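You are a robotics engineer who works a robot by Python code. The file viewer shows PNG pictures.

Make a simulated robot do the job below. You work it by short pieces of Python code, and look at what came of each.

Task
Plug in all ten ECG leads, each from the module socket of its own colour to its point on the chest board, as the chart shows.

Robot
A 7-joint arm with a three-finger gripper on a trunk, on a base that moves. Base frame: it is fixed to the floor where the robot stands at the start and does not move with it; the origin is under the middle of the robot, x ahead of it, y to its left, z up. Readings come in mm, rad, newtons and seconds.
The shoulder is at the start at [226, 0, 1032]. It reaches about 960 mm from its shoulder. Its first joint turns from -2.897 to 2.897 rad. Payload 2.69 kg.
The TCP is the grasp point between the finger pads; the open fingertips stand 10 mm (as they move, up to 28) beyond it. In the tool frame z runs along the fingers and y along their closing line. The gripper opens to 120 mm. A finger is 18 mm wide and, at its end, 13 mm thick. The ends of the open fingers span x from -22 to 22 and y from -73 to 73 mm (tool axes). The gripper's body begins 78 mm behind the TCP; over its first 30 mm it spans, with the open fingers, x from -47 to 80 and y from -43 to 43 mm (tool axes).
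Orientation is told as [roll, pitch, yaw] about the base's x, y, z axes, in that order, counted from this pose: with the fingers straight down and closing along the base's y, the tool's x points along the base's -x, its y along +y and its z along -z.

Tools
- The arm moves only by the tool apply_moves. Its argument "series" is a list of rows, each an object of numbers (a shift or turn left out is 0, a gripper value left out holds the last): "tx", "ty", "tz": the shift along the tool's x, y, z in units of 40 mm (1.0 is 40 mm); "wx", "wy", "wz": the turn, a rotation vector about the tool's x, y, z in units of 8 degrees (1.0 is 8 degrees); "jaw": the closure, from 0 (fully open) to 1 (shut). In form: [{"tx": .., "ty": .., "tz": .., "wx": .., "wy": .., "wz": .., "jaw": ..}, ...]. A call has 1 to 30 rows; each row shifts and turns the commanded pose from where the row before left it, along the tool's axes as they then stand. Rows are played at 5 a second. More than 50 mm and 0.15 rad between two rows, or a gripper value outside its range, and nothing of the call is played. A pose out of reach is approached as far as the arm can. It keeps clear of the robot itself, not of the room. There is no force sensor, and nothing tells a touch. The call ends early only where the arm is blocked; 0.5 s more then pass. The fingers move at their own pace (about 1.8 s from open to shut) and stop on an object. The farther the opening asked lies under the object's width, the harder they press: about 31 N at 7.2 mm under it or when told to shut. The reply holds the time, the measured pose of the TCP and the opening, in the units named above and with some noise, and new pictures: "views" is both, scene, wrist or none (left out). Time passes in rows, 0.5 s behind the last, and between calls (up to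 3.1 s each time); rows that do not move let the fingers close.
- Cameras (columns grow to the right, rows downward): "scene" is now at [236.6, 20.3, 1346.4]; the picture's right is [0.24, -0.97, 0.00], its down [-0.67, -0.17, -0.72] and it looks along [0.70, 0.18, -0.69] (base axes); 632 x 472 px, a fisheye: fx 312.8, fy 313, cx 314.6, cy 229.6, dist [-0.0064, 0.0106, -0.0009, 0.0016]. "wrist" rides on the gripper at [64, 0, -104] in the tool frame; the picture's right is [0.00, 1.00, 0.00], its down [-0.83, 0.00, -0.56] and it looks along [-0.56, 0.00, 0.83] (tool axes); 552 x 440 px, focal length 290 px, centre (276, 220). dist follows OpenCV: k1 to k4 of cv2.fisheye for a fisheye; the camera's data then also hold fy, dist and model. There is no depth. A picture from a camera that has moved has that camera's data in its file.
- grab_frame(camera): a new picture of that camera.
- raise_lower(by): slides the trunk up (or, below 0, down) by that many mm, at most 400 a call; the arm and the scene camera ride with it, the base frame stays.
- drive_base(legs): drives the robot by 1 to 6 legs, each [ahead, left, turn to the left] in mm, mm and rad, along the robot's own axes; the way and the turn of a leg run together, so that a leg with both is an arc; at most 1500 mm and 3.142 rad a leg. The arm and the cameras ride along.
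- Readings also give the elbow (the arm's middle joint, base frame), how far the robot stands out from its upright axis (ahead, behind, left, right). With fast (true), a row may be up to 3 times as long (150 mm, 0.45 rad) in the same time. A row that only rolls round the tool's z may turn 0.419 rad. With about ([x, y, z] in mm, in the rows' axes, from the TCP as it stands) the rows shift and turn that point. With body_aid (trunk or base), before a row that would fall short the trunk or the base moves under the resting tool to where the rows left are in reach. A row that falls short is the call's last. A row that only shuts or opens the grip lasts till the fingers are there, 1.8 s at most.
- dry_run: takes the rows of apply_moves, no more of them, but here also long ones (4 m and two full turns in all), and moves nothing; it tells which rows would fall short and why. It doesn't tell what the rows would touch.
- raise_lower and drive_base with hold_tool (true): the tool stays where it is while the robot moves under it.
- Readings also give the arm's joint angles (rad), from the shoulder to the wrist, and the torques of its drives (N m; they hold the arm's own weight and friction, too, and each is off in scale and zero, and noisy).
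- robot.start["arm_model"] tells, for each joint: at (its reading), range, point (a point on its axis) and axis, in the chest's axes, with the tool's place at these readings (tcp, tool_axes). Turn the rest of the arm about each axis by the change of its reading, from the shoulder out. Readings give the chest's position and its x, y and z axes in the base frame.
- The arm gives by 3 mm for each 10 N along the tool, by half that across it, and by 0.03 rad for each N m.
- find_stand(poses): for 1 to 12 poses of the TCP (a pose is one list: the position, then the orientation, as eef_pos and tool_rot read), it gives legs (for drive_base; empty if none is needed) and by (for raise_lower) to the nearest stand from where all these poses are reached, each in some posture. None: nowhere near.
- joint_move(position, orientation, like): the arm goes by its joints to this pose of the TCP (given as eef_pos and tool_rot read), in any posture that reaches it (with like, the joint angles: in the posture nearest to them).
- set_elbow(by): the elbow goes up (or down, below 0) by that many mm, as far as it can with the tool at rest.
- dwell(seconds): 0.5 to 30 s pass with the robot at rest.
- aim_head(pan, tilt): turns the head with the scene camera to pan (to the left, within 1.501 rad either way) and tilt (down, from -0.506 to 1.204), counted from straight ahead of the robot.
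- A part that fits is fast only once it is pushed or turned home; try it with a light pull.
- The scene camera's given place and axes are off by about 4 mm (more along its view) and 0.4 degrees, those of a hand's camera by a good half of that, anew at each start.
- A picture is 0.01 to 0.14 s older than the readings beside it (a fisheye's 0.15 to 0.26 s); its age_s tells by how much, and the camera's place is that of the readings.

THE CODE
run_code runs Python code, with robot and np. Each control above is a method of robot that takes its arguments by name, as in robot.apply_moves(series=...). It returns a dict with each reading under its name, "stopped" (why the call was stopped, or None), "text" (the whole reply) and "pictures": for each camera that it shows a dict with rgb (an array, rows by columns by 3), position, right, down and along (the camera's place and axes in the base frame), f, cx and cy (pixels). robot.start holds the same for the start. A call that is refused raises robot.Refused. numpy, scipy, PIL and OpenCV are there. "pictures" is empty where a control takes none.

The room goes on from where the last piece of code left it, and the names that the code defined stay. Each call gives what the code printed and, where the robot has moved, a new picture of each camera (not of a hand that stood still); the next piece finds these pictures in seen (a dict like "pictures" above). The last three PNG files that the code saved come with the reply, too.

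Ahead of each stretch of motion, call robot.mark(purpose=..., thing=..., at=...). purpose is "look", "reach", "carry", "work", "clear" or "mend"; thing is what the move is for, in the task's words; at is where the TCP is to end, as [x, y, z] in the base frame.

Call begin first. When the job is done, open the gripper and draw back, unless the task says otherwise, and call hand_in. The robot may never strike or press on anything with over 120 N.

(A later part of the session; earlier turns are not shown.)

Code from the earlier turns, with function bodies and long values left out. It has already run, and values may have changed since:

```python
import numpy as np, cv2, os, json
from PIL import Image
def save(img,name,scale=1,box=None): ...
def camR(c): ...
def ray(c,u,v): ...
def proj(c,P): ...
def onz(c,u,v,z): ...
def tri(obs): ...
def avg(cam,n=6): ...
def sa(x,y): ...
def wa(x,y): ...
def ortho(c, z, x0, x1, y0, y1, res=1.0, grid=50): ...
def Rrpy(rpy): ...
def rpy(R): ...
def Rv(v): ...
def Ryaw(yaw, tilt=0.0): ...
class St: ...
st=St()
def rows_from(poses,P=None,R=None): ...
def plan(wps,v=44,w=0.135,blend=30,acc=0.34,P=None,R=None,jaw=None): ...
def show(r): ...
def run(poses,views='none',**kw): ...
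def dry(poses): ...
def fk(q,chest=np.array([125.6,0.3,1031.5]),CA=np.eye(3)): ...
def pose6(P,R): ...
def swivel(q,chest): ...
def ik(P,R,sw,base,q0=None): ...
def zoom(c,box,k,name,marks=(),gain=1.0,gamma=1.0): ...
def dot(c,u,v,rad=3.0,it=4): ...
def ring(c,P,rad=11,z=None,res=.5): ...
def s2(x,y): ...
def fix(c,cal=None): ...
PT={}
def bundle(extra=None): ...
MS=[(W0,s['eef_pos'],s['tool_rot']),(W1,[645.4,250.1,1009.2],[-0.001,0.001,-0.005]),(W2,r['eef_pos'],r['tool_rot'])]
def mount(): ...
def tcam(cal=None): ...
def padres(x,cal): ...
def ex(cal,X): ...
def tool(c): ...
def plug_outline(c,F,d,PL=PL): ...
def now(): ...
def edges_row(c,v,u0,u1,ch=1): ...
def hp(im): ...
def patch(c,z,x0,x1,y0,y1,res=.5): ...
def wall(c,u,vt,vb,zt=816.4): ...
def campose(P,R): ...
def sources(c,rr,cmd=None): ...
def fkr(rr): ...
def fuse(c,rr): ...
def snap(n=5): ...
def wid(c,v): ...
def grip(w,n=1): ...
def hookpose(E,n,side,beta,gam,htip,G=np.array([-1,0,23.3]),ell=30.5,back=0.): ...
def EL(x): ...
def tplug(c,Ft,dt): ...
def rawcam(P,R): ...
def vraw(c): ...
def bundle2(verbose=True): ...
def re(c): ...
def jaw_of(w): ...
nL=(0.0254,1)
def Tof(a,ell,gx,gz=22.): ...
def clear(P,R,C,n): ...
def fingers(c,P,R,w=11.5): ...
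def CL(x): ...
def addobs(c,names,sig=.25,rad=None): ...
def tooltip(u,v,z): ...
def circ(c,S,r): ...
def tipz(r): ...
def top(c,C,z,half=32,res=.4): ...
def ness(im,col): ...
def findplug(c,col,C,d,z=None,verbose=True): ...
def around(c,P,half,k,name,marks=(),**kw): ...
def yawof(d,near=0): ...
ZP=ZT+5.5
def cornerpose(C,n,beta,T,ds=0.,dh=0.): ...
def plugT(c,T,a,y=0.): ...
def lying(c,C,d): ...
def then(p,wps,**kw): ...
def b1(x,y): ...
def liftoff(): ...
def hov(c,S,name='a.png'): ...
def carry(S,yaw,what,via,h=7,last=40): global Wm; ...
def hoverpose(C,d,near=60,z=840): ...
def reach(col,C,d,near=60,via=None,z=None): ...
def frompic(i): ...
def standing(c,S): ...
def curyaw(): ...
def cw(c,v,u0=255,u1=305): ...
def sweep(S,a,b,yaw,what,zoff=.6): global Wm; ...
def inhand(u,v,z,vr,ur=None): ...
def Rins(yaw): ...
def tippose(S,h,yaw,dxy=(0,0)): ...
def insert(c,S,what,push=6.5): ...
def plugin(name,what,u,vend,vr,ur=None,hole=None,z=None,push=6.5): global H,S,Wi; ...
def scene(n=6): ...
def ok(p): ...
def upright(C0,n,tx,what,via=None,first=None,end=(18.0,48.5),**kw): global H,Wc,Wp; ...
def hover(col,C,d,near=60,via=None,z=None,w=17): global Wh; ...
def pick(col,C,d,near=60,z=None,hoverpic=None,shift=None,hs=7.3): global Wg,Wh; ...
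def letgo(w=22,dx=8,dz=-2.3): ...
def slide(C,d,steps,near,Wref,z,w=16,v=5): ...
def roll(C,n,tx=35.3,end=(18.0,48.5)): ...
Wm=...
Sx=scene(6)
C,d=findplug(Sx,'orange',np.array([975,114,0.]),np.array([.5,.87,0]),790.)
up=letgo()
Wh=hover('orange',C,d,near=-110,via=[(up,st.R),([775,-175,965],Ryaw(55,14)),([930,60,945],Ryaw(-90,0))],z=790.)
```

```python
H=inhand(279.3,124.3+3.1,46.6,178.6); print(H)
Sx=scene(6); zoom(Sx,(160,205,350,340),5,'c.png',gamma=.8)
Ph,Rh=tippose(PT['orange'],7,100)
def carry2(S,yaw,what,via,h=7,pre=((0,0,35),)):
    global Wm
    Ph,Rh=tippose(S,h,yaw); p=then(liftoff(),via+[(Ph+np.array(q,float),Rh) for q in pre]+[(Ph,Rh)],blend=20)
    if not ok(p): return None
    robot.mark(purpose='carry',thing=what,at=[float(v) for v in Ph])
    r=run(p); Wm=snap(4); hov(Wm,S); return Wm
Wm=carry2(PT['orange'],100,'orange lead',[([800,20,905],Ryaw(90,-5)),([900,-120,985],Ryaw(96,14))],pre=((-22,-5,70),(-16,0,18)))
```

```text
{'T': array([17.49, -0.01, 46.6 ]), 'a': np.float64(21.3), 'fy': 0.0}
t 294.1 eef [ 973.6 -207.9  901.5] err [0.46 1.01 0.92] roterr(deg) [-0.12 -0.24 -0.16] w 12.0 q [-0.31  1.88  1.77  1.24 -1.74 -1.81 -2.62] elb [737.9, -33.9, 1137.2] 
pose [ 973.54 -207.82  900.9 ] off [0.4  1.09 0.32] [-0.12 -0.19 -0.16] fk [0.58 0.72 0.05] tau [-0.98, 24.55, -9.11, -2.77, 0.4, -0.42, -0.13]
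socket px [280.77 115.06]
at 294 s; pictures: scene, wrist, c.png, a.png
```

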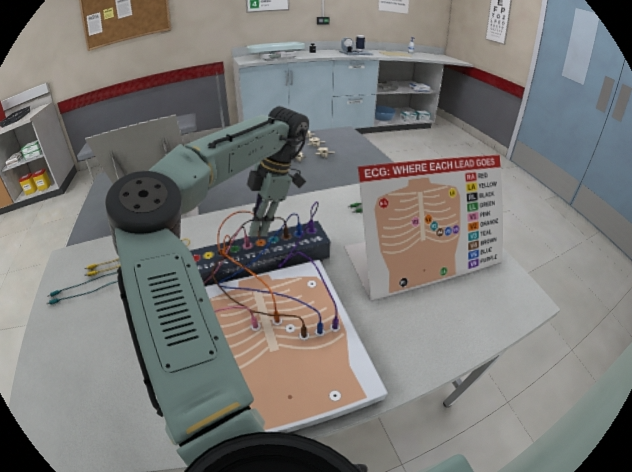

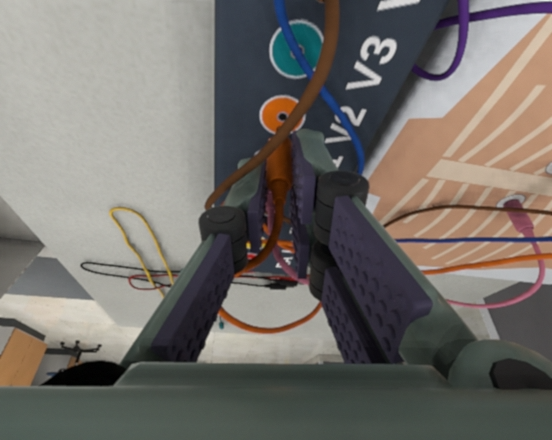

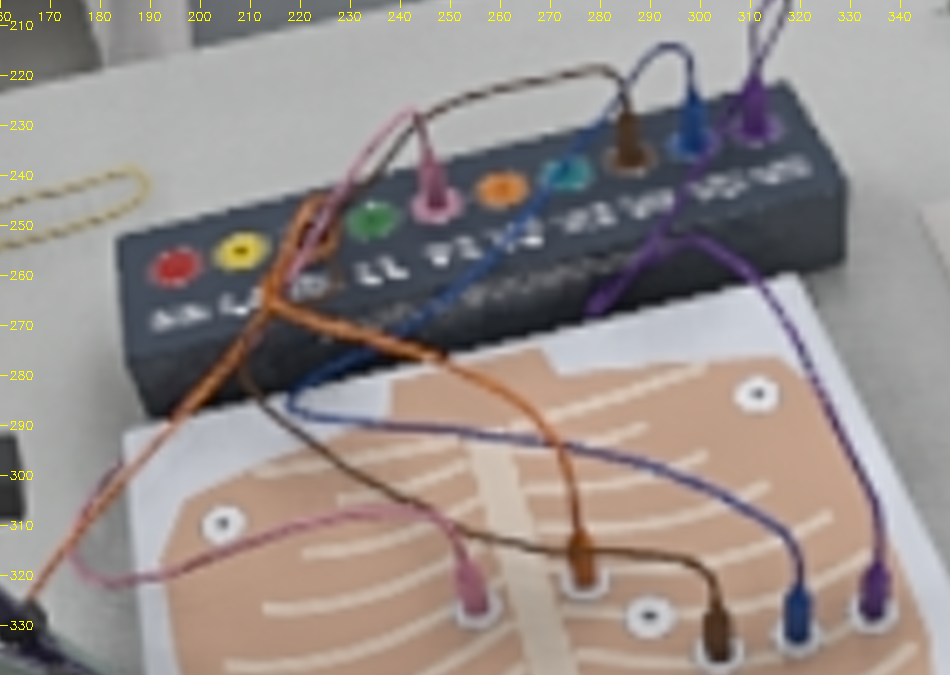

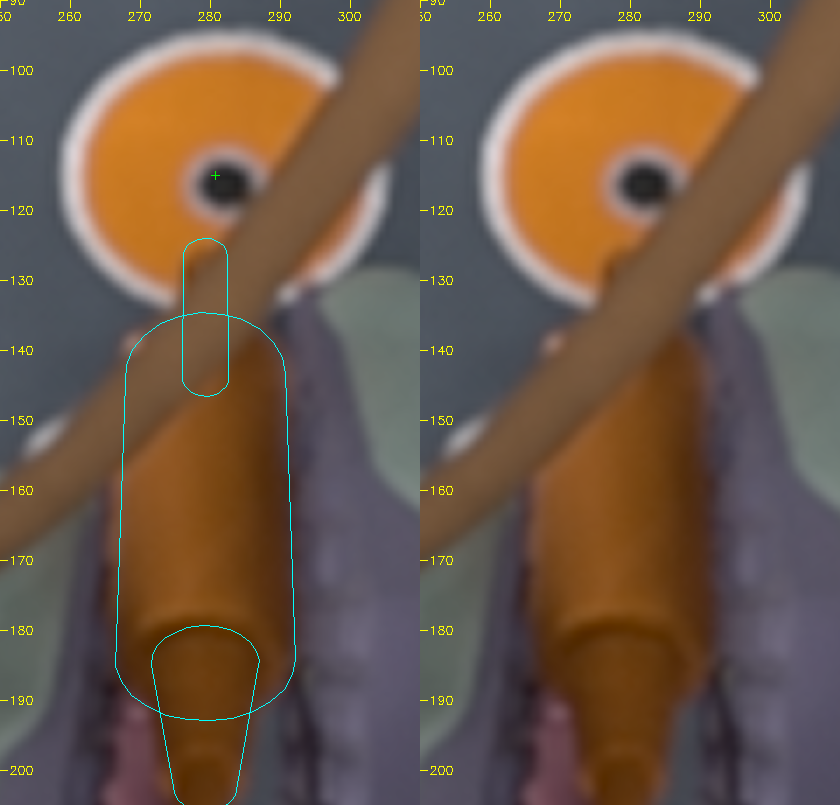

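```python
Wi=plugin('orange','orange lead',279.3,125.0,179.0,ur=278.6,hole=(282.0,116.4),z=46.5)
```

```text
{'T': array([17.17, -0.01, 46.5 ]), 'a': np.float64(21.0), 'fy': np.float64(0.007469041521934459)}
S [ 972.26 -207.61  842.21] [-0.78  0.68  0.  ]
tip err [1.3  0.57 9.13]
t 295.2 eef [ 972.5 -207.8  888.5] err [1.07 1.49 2.54] roterr(deg) [-0.1  -0.56 -0.04] w 12.0 q [-0.32  1.86  1.77  1.28 -1.73 -1.79 -2.65] elb [738.7, -27.7, 1129.2] 
  first push: tip [ 0.33 -0.27 -4.05]
t 296.4 eef [ 972.5 -209.5  880.2] err [ 1.07 -0.21  7.64] roterr(deg) [-0.01 -0.44 -0.  ] w 12.0 q [-0.32  1.85  1.77  1.28 -1.72 -1.78 -2.65] elb [739.6, -28.4, 1124.8] 
  pressed: tip [  1.24   0.54 -10.36] force ~ 28.2
t 297.2 eef [ 972.5 -209.3  880.3] err [ 1.07 -0.01 -3.09] roterr(deg) [-0.24 -0.48 -0.17] w 12.0 q [-0.33  1.85  1.76  1.29 -1.72 -1.78 -2.66] elb [738.3, -26.7, 1124.8] 
  pulled: tip [  0.73  -1.25 -11.  ]
pose [ 972.03 -209.24  880.51] off [ 0.59  0.05 -2.89] [-0.21 -0.46 -0.17] fk [ 1.11 -0.47 -2.89] tau [-1.3, 27.38, -10.63, -2.35, -0.07, -2.32, -0.07]
at 297 s; pictures: scene, wrist, a.png
```

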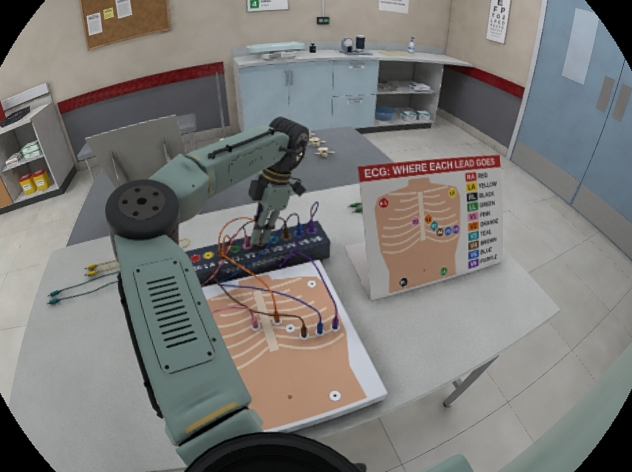

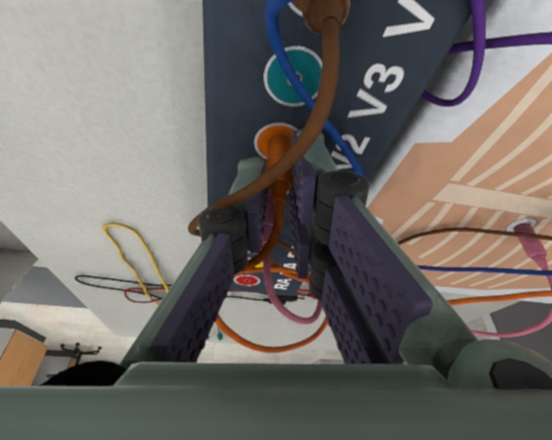

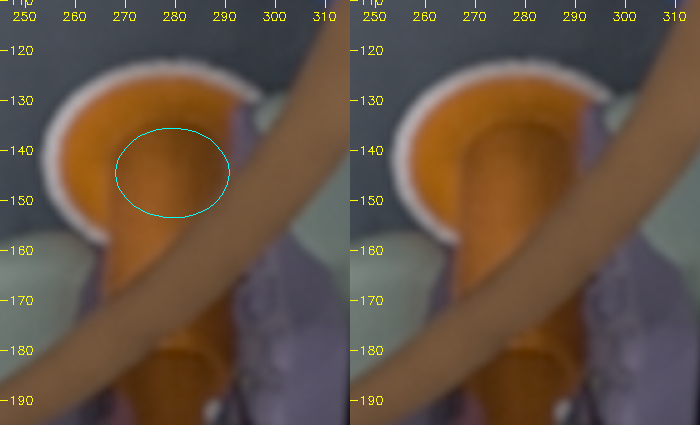

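```python
def ms(i):
    c,p,r=MS[i]; R=None
    return fix(c)
for i in range(len(MS)-22,len(MS)): print(i,np.round(MS[i][1]),np.round(MS[i][2],2))
```

```text
73 [ 758. -147.  877.] [-0.   -0.42  1.08]
74 [ 759. -145.  853.] [ 0.01 -0.43  1.08]
75 [807. 110. 840.] [-0.    0.    1.65]
76 [800. 109. 810.] [-0.    0.    1.66]
77 [798.  28. 824.] [-0.   -0.44  1.55]
78 [799.  35. 821.] [-0.    0.4   1.54]
79 [ 974. -172.  902.] [ 0.   -0.26  1.54]
80 [ 972. -172.  878.] [ 0.   -0.26  1.54]
81 [ 972. -172.  878.] [ 0.   -0.26  1.53]
82 [982. 142. 847.] [-0.   -0.   -1.58]
83 [982. 123. 812.] [ 0.    0.   -1.79]
84 [979. 113. 812.] [ 0.   -0.   -1.79]
85 [768.  28. 823.] [-0.   -0.36  1.54]
86 [770.  36. 821.] [-0.01  0.4   1.54]
87 [ 760. -188.  876.] [-0.   -0.34  1.15]
88 [ 760. -187.  852.] [-0.02 -0.34  1.16]
89 [973. 106. 844.] [ 0.    0.   -2.04]
90 [970. 104. 812.] [ 0.    0.   -2.03]
91 [770.  28. 824.] [-0.   -0.43  1.55]
92 [770.  36. 817.] [-0.    0.4   1.54]
93 [ 974. -208.  902.] [-0.   -0.37  1.74]
94 [ 972. -209.  880.] [-0.02 -0.36  1.75]
at 297 s; pictures: none, as the robot has not moved
```

```python
Image.fromarray(ortho(ms(82),784,860,1160,-30,250,res=.28,grid=20)).save('a.png')
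Image.fromarray(ortho(ms(89),784,820,1120,-30,250,res=.28,grid=20)).save('b.png')
zoom(ms(79),(100,200,300,370),5,'c.png')
```

```text
at 297 s; pictures: a.png, b.png, c.png
```

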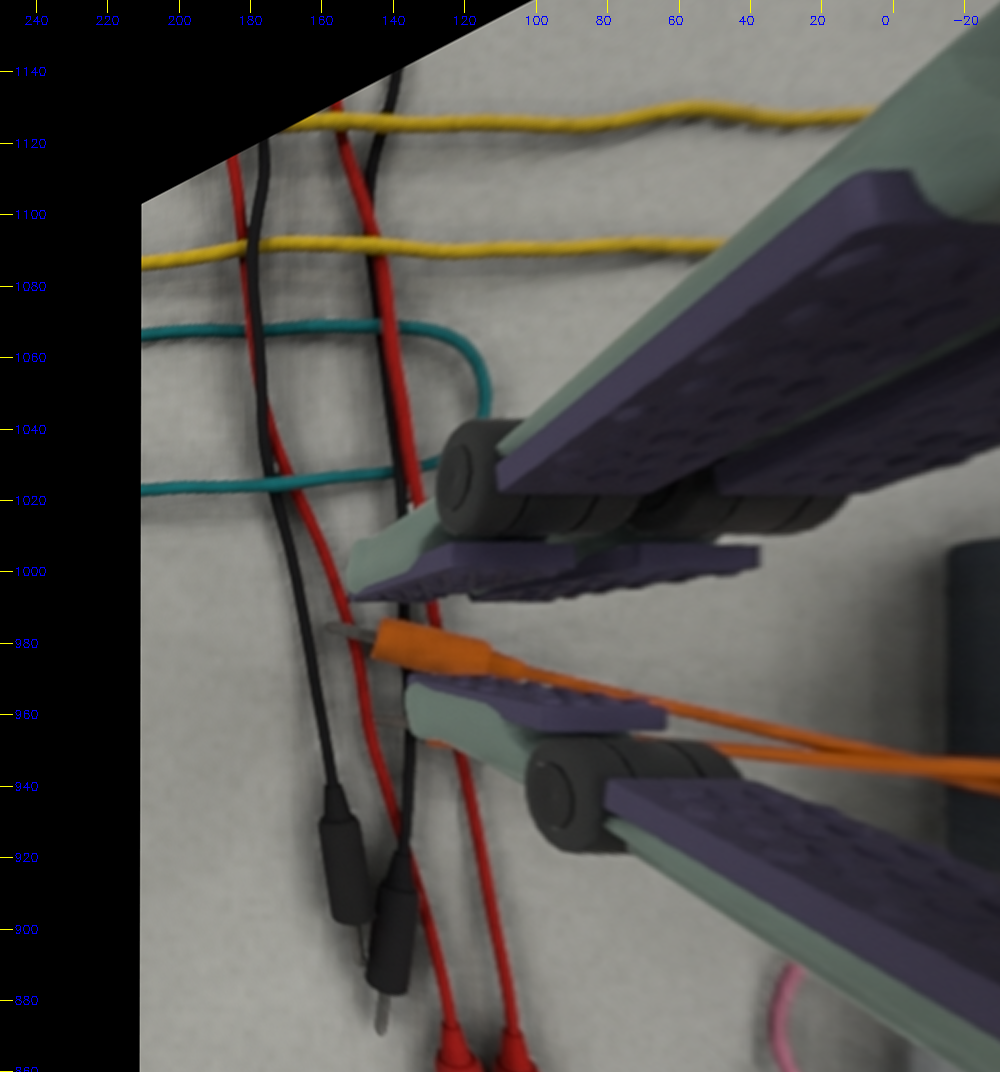

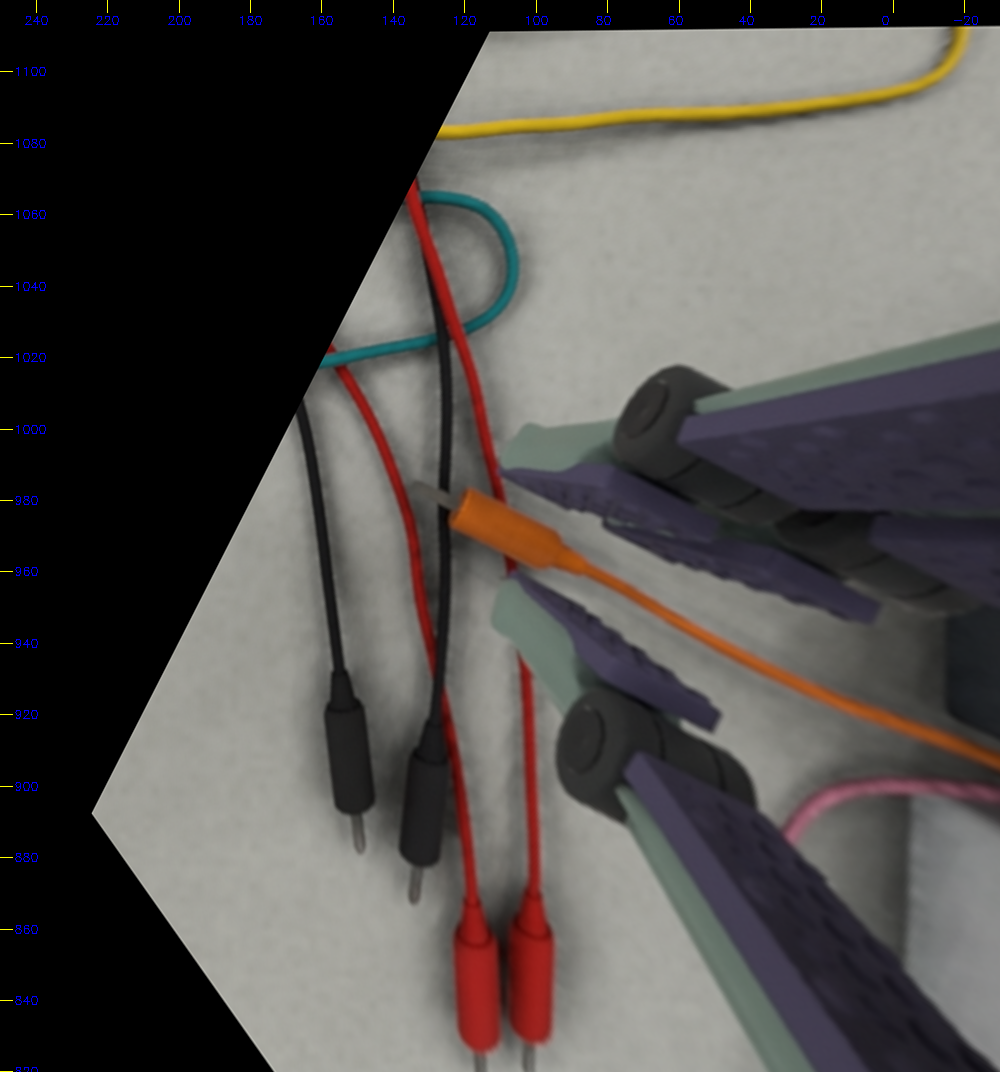

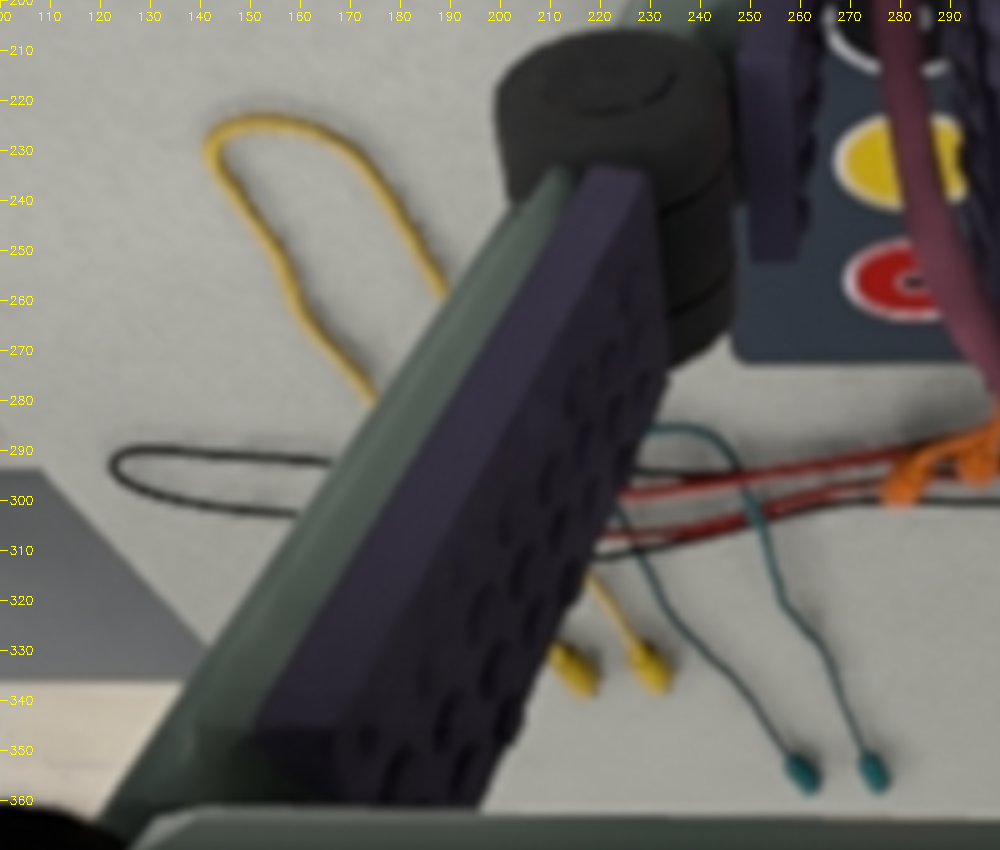

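```python
LASTTHING='orange lead'
letgo(dz=-3.2)
up=st.P+[-4,4,70]
p=plan([(up,st.R),([960,-170,1000],Ryaw(85,14)),([905,80,930],Ryaw(10,0),jaw_of(7)),([900,100,870],Ryaw(0)),([900,100,842],Ryaw(0))])
if ok(p):
    robot.mark(purpose='reach',thing='red lead',at=[903,99,809])
    run(p); Wh=snap(3)
    Image.fromarray(ortho(Wh,785,810,950,50,170,res=.14,grid=10)).save('a.png')
    Sx=scene(6); zoom(Sx,(160,195,350,345),5,'c.png',gamma=.8)
```

```text
t 297.9 eef [ 971.7 -208.3  883. ] err [0.27 0.99 2.81] roterr(deg) [ 0.32 -0.32 -0.04] w 20.8 q [-0.32  1.85  1.77  1.28 -1.71 -1.79 -2.66] elb [736.0, -28.1, 1127.4] 
t 302.0 eef [901.4 101.2 842.3] err [1.4 1.2 0.3] roterr(deg) [ 0.23 -0.34 -0.11] w 9.1 q [-1.21  1.61  1.51  1.64 -1.61 -1.62 -0.43] elb [557.8, 223.0, 1056.5] 
pose [900.97 101.05 842.44] off [0.97 1.05 0.44] [ 0.2  -0.31 -0.15] fk [0.72 0.7  0.29] tau [-0.72, 21.31, -10.97, -0.23, 0.14, 0.07, -0.15]
at 302 s; pictures: scene, wrist, a.png, c.png
```

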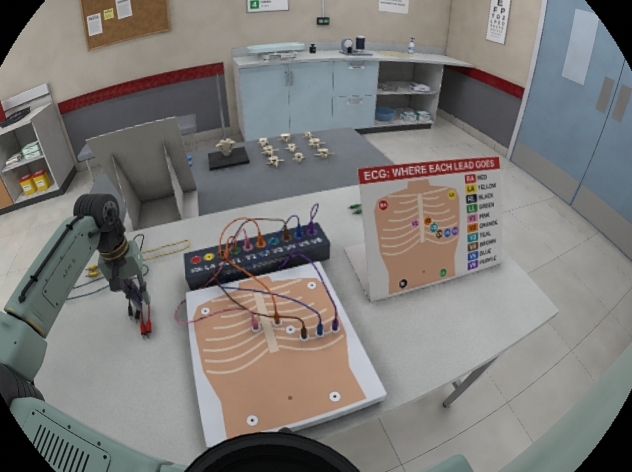

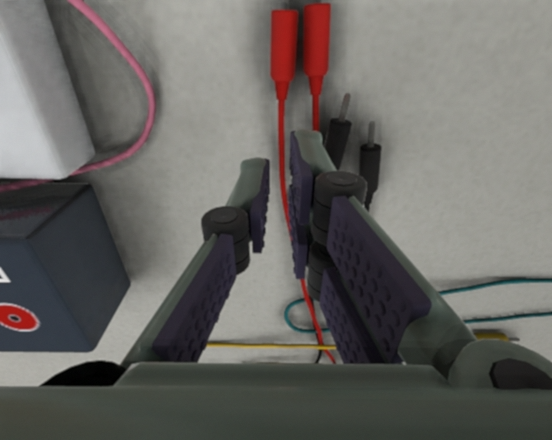

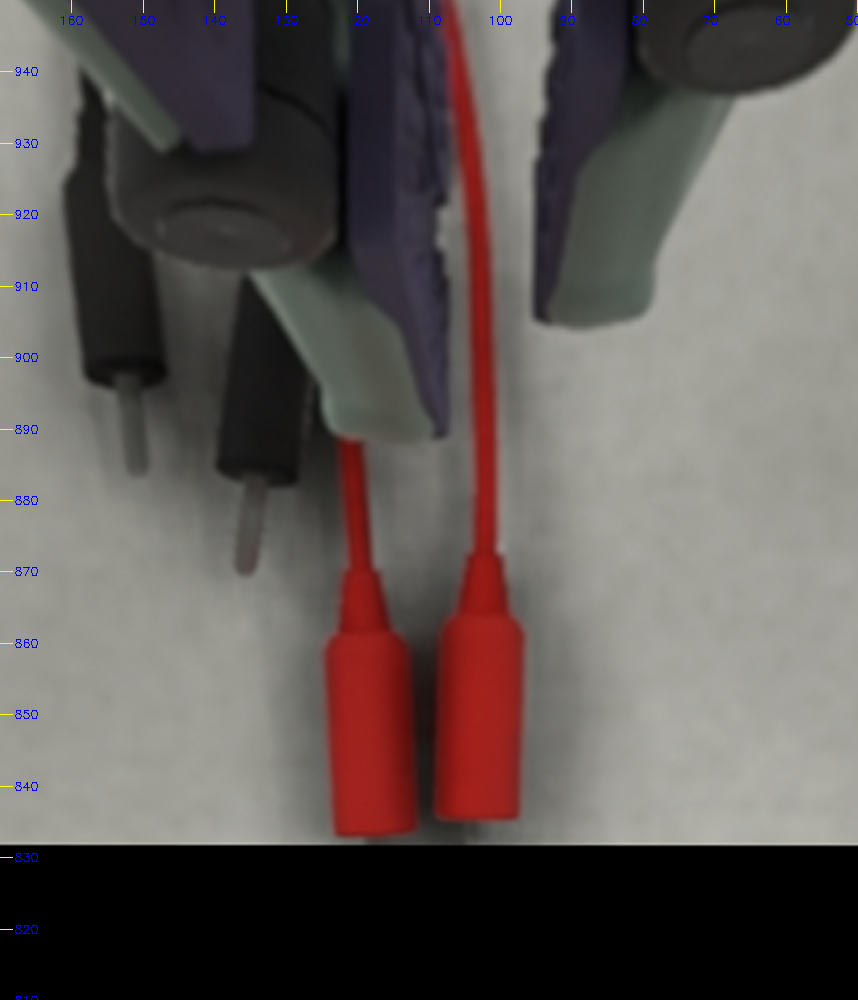

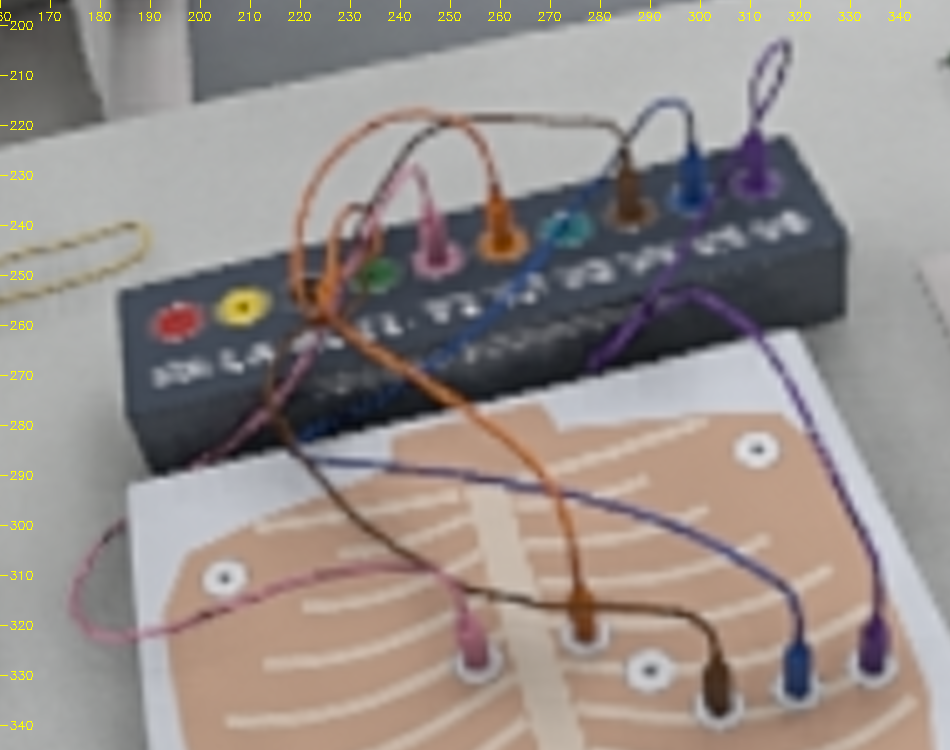

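```python
off=Wh['P']-st.P
P0=np.array([901,100.6,808.7])-off
p=plan([(P0+[0,0,10],None),(P0,None)],v=18,blend=0)
p=then(p,[(P0+[-2,-21,0],None)],v=8,acc=.5)
p=then(p,[(P0+[-2,-19,14],None,jaw_of(11)),(P0+[-42,-13,31],None,jaw_of(17))],v=16,blend=5)
r=run(p); Wh=snap(3)
Image.fromarray(ortho(Wh,ZP,800,920,40,160,res=.14,grid=10)).save('a.png')
```

```text
t 305.8 eef [859.4  87.5 841. ] err [1.37 0.95 1.74] roterr(deg) [ 0.29 -0.34 -0.23] w 16.2 q [-1.31  1.61  1.5   1.82 -1.62 -1.62 -0.52] elb [527.2, 233.5, 1053.8] 
pose [858.72  87.58 841.71] off [0.7  1.03 2.45] [ 0.34 -0.37 -0.17] fk [0.35 0.85 2.61] tau [-0.15, 18.28, -10.45, -0.46, 0.12, 0.1, -0.12]
at 306 s; pictures: scene, wrist, a.png
```

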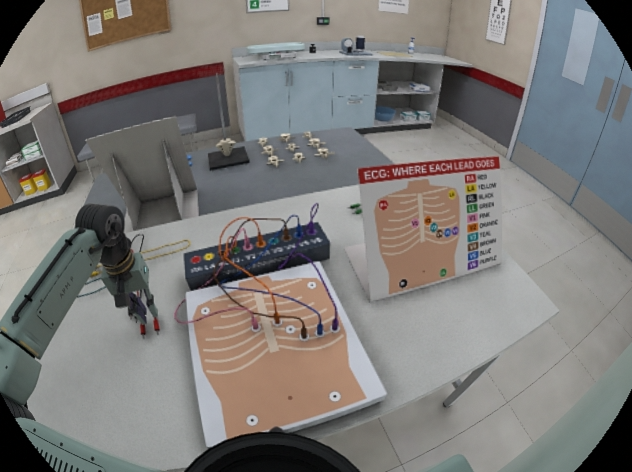

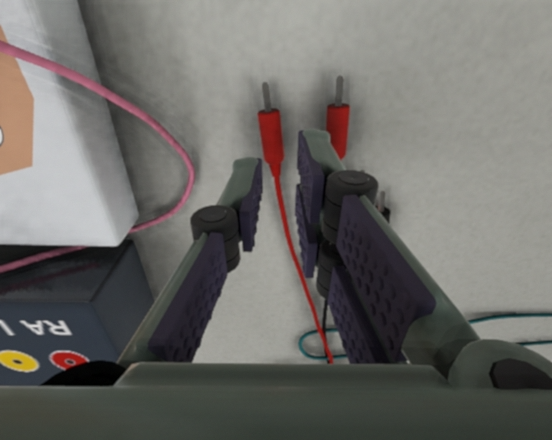

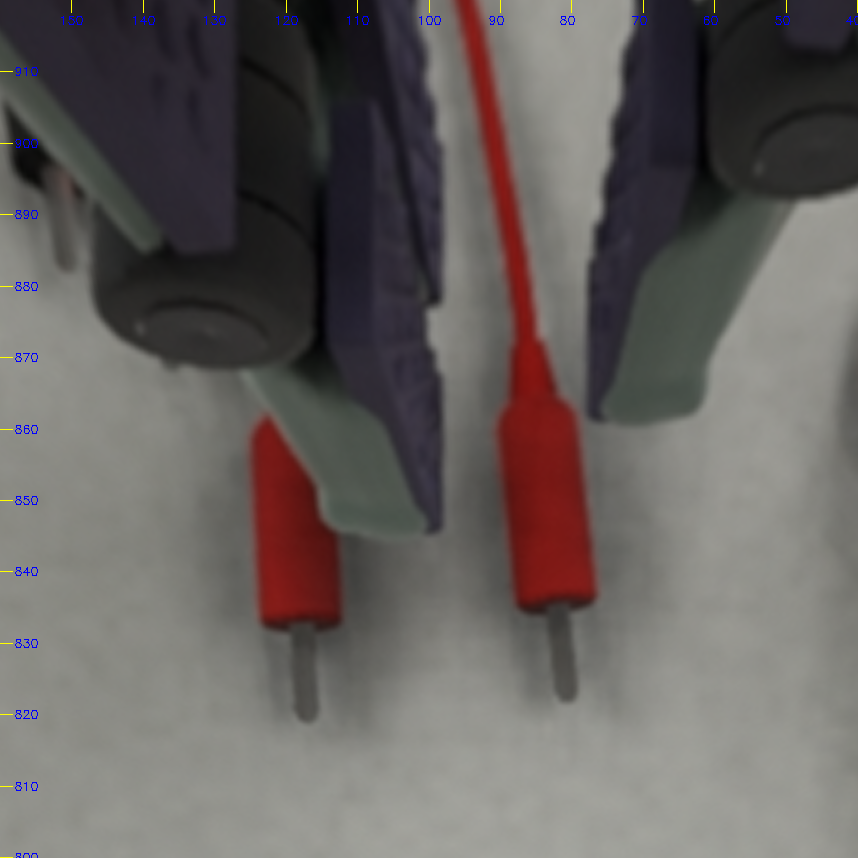

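```python
ct=pick('red',np.array([849,83.3,ZP]),np.array([-.995,-.1,0]),near=0,hoverpic=Wh)
if ct is not None:
    Tm=upright(CL(768),nL,ct[0]+25.6,'red lead',first=[(st.P+[-3,0,26],None),([795,70,855],Ryaw(55,12))])
```

```text
red centre [849.85  83.68] dir -173.4 rms 0.08
t 307.6 eef [859.   85.2 809. ] err [1.13 1.16 3.15] roterr(deg) [-0.03 -0.23 -0.21] w 11.7 q [-1.3   1.56  1.55  1.82 -1.57 -1.59 -0.63] elb [528.6, 236.5, 1032.7] 
pose [858.9   85.05 808.02] off [1.03 1.01 2.16] [-0.12 -0.14 -0.22] fk [1.14 0.29 2.  ] tau [-0.51, 18.73, -11.12, -0.06, 0.08, 0.03, -0.07]
plug in tool [10.   -0.31 21.1 ]
t 310.8 eef [771.6  29.2 822.9] err [2.88 1.33 1.15] roterr(deg) [ 0.21 -0.01 -0.08] w 11.7 q [-1.21  1.78  1.68  2.26 -1.44 -1.72 -2.58] elb [558.6, 213.6, 1113.7] 
pose [769.91  29.4  823.49] off [1.19 1.53 1.74] [ 0.11 -0.07 -0.13] fk [0.78 1.43 1.7 ] tau [0.05, 15.47, -9.5, -1.09, 0.27, -0.73, -0.06]
corr [0.95 1.23 0.91]
t 313.7 eef [769.5  35.5 819.9] err [1.54 1.44 1.5 ] roterr(deg) [ 0.42 -0.33  0.22] w 11.7 q [-1.57  1.45  1.49  2.04 -1.85 -1.52 -2.02] elb [435.0, 253.3, 999.7] 
pose [768.29  36.08 819.82] off [0.33 2.02 1.42] [ 0.42 -0.32  0.16] fk [0.07 1.58 1.68] tau [0.66, 15.11, -10.79, 1.55, -1.62, 0.7, -0.11]
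corner in tool [18.18 -0.34 47.44]
at 314 s; pictures: scene, wrist, b.png, a.png
```

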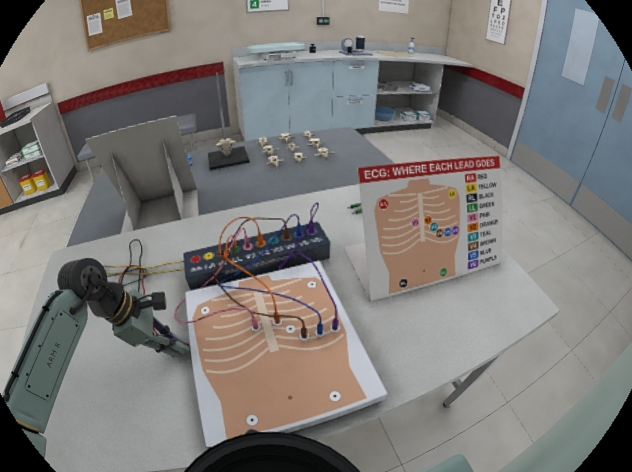

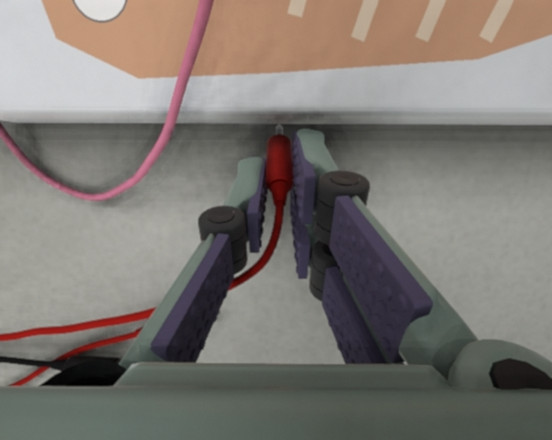

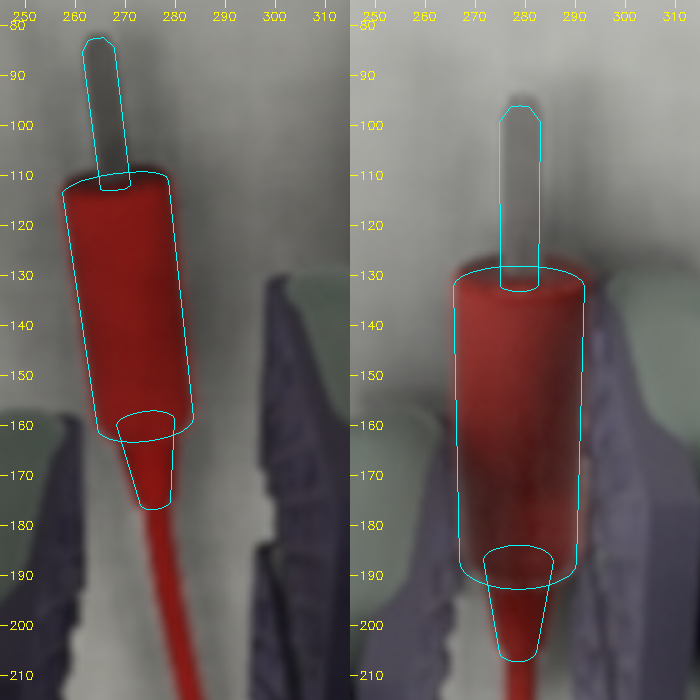

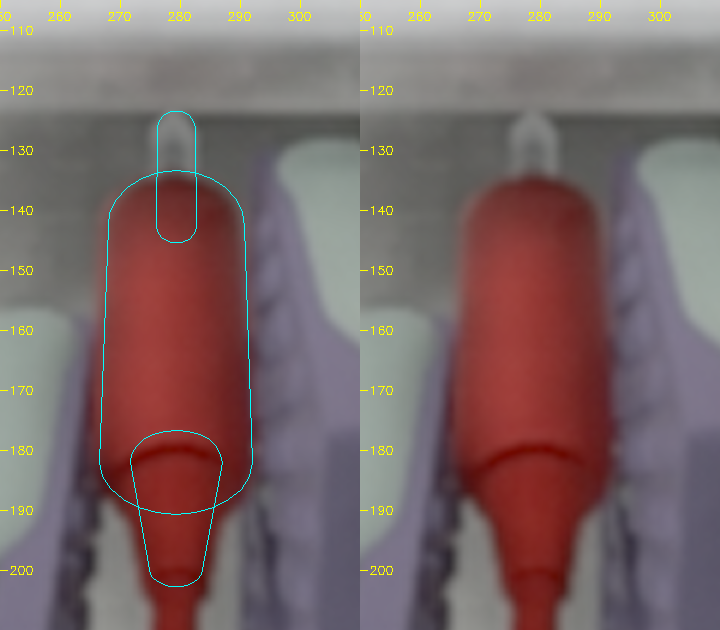

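```python
H=inhand(279.0,123.7+3.1,47.2,179.6); print(H)
Wm=carry2(PT['red'],82,'red lead',[([790,40,900],Ryaw(86,-5)),([930,-10,950],Ryaw(83,16))],pre=((-3,0,32),))
```

```text
{'T': array([17.62, -0.16, 47.2 ]), 'a': np.float64(22.900000000000002), 'fy': 0.0}
t 316.4 eef [975.9 -44.4 903.3] err [2.34 0.74 2.15] roterr(deg) [ 0.26 -0.3  -0.18] w 11.7 q [-0.71  1.85  1.66  1.52 -1.53 -1.74 -2.2 ] elb [681.9, 95.4, 1135.0] 
pose [975.15 -44.53 903.82] off [1.59 0.61 2.67] [ 0.2  -0.24 -0.18] fk [ 2.15 -0.02  3.68] tau [-0.66, 21.48, -10.29, -2.04, 0.54, -0.3, -0.07]
socket px [282.32 110.91]
at 317 s; pictures: scene, wrist, a.png
```

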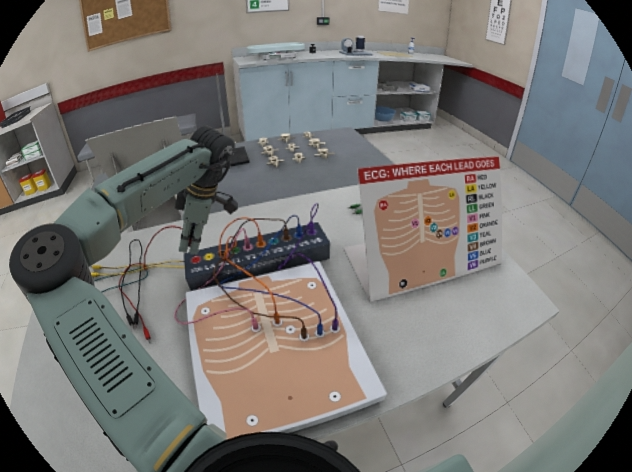

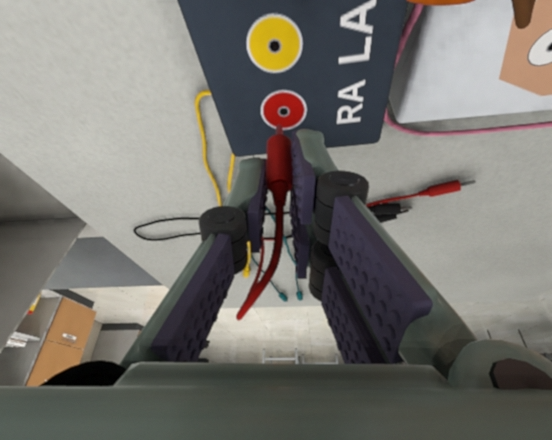

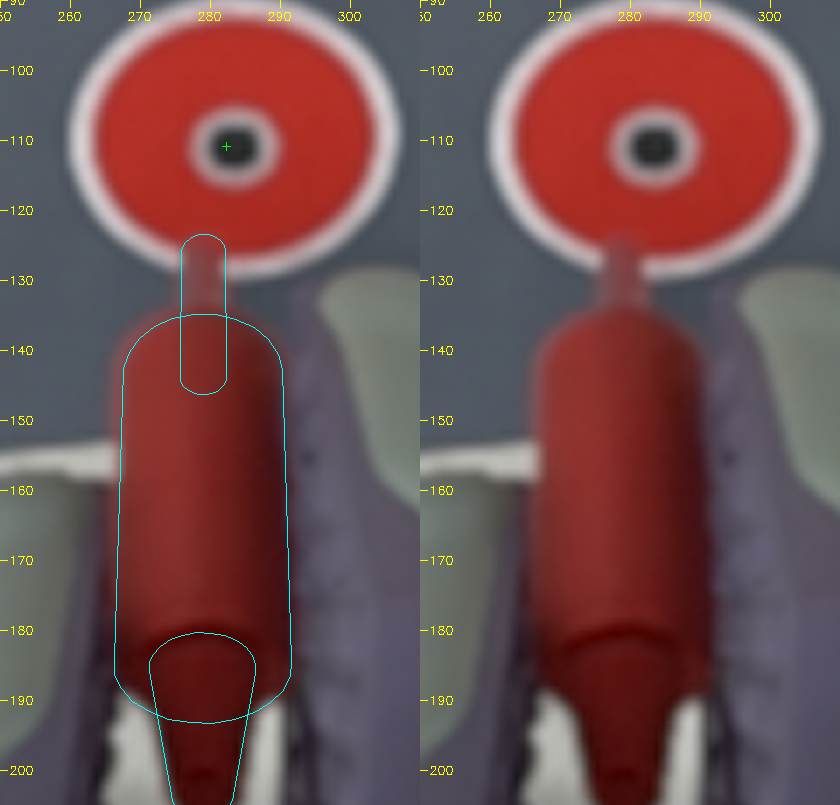

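```python
Wi=plugin('red','red lead',279.0,123.6,179.8,ur=279.0,z=46.8)
Sx=scene(6); Image.fromarray(ortho(Sx,ZP,780,1230,-60,480,res=0.5,grid=50)).save('b.png')
```

```text
{'T': array([17.78, -0.16, 46.8 ]), 'a': np.float64(23.0), 'fy': np.float64(-0.0011905152447386602)}
hole [283.42 111.1 ]
S [973.46 -42.85 842.21] [-0.55  0.19  0.  ]
tip err [ 2.32  0.29 11.58]
t 318.2 eef [972.8 -44.3 887.4] err [1.51 1.22 3.34] roterr(deg) [ 0.28 -0.32 -0.04] w 11.7 q [-0.72  1.83  1.67  1.54 -1.51 -1.73 -2.22] elb [682.8, 98.3, 1127.1] 
  first push: tip [-0.11  0.43 -5.14]
t 319.1 eef [973.3 -45.2 879. ] err [2.01 0.32 8.34] roterr(deg) [ 0.3  -0.59 -0.1 ] w 11.7 q [-0.71  1.83  1.7   1.55 -1.51 -1.7  -2.23] elb [685.4, 97.5, 1128.5] 
  pressed: tip [  0.     1.13 -13.52] force ~ 17.7
t 319.9 eef [973.5 -45.1 879. ] err [2.21 0.42 0.67] roterr(deg) [ 0.21 -0.42 -0.26] w 11.7 q [-0.72  1.83  1.69  1.55 -1.51 -1.71 -2.23] elb [685.9, 98.7, 1125.8] 
  pulled: tip [ -0.47   1.63 -14.21]
pose [972.61 -44.11 879.06] off [1.32 1.41 0.73] [ 0.22 -0.38 -0.22] fk [1.53 1.53 0.7 ] tau [1.8, 21.33, -11.25, -0.44, -0.56, -0.31, -0.14]
at 320 s; pictures: scene, wrist, a.png, b.png
```

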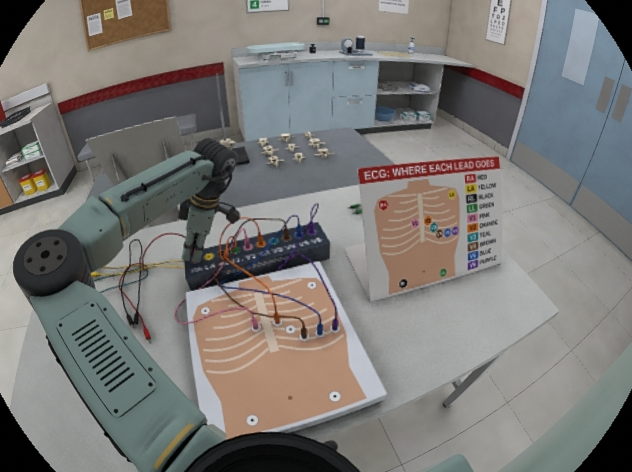

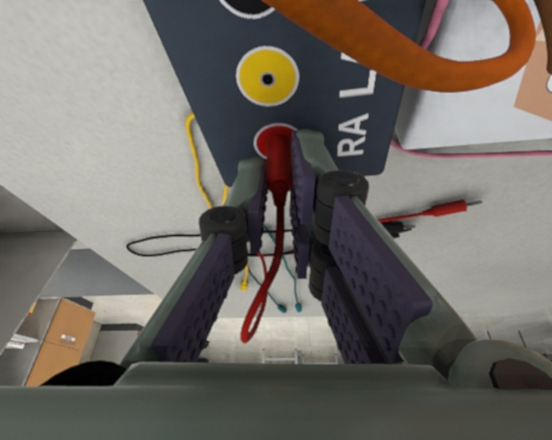

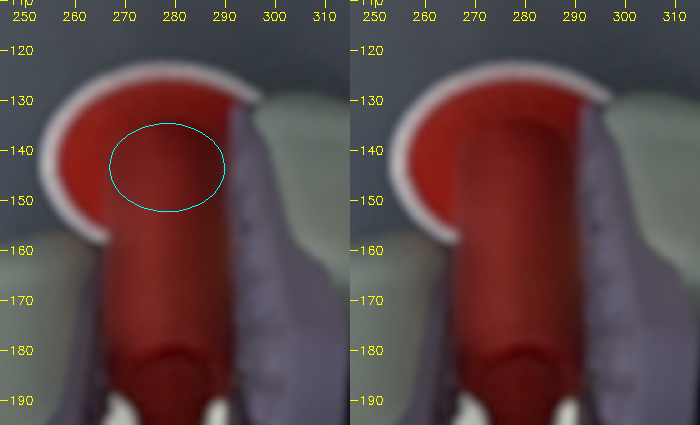

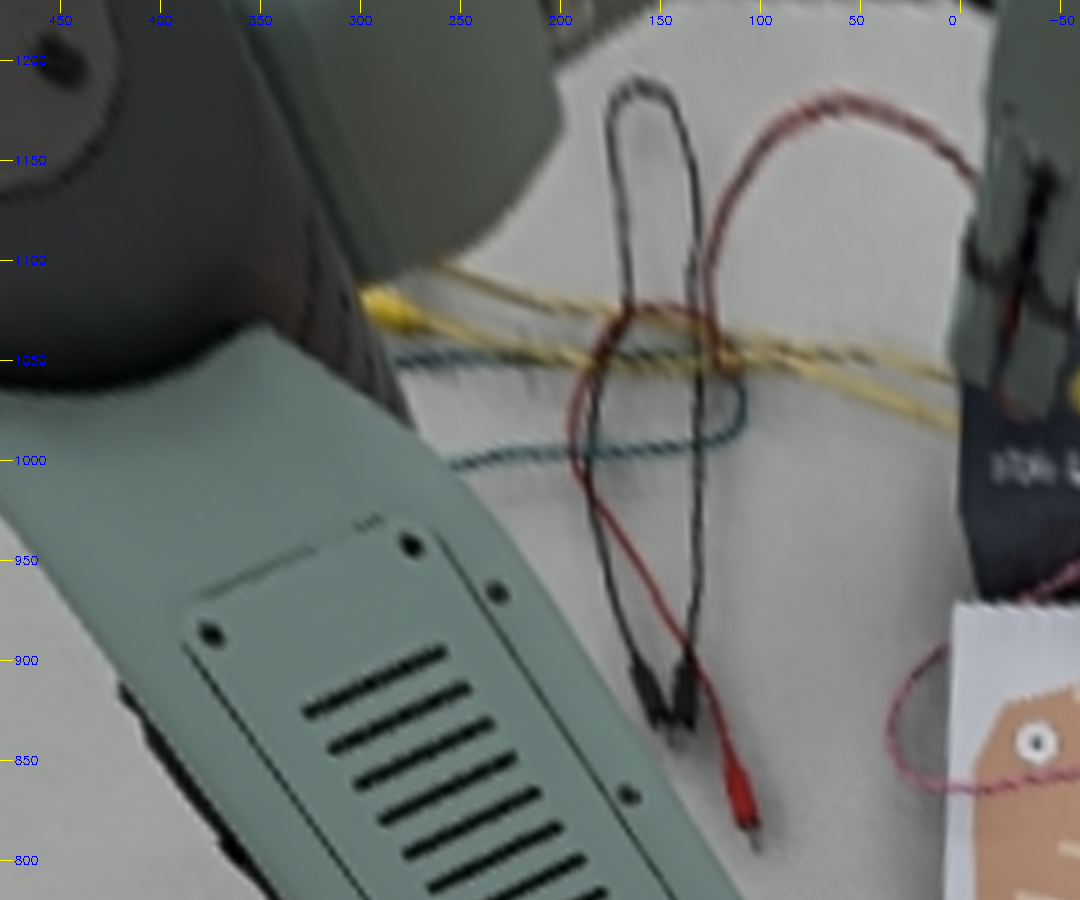

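```python
C,d=findplug(Sx,'red',np.array([830,108,0.]),np.array([-.96,-.27,0]))
LASTTHING='red lead'
up=letgo()
ct=reach('red',C,d,near=10,via=[(up,st.R),([940,-20,985],Ryaw(65,12)),([850,95,925],Ryaw(22,0))])
if ct is not None:
    Tm=upright(CL(768),nL,ct[0]+25.6,'red lead',first=[(st.P+[-3,-2,26],None),([790,75,852],Ryaw(60,12))])
```

```text
red centre [833.57 110.21] dir -163.9 rms 0.12
t 320.7 eef [972.8 -46.7 878. ] err [ 1.51 -1.18  1.97] roterr(deg) [ 0.21 -0.42 -0.14] w 20.8 q [-0.71  1.83  1.7   1.55 -1.51 -1.71 -2.24] elb [686.7, 95.3, 1126.2] 
t 324.0 eef [843.5 112.2 840.5] err [ 2.44 -0.18  0.6 ] roterr(deg) [ 0.1  -0.15  0.09] w 16.7 q [-1.37  1.59  1.49  1.83 -1.61 -1.64 -0.75] elb [508.1, 243.3, 1046.2] 
pose [842.82 112.5  840.81] off [1.76 0.12 0.91] [ 0.04 -0.08  0.07] fk [ 1.43 -0.1   1.18] tau [-0.01, 19.31, -11.07, -0.45, 0.1, 0.09, -0.12]
red centre [831.69 108.24] dir -164.7 rms 0.08
t 325.8 eef [841.8 111.5 807.9] err [2.96 1.08 0.51] roterr(deg) [ 0.04  0.07 -0.1 ] w 11.7 q [-1.37  1.54  1.54  1.84 -1.55 -1.61 -0.74] elb [505.8, 241.0, 1028.9] 
pose [841.9  110.91 807.61] off [3.07 0.49 0.21] [ 0.05 -0.05 -0.11] fk [ 3.13 -0.03  0.62] tau [-0.07, 17.88, -10.14, -0.12, -0.03, -0.07, -0.08]
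plug in tool [11.37  0.09 20.7 ]
t 329.8 eef [769.5  28.6 823.1] err [ 0.75 -0.52  0.77] roterr(deg) [ 0.09 -0.37 -0.02] w 11.7 q [-1.21  1.83  1.68  2.27 -1.46 -1.7  -2.59] elb [553.7, 208.0, 1117.5] 
pose [769.75  29.13 822.33] off [1.   0.01 0.01] [ 0.08 -0.44 -0.08] fk [ 1.96  0.2  -0.04] tau [-0.38, 15.01, -9.36, -1.21, 0.31, -0.6, -0.08]
corr [ 0.8   0.01 -0.48]
t 332.5 eef [770.1  36.  820.8] err [1.99 0.72 1.01] roterr(deg) [ 0.02 -0.16 -0.3 ] w 11.7 q [-1.57  1.46  1.49  2.03 -1.87 -1.52 -2.01] elb [436.0, 256.1, 996.8] 
pose [769.94  36.23 820.87] off [1.84 0.95 1.08] [ 0.11 -0.21 -0.31] fk [2.32 1.08 1.29] tau [1.02, 16.23, -10.41, 1.68, -1.11, 0.55, -0.17]
corner in tool [17.7   0.95 48.57]
at 332 s; pictures: scene, wrist, b.png, a.png
```

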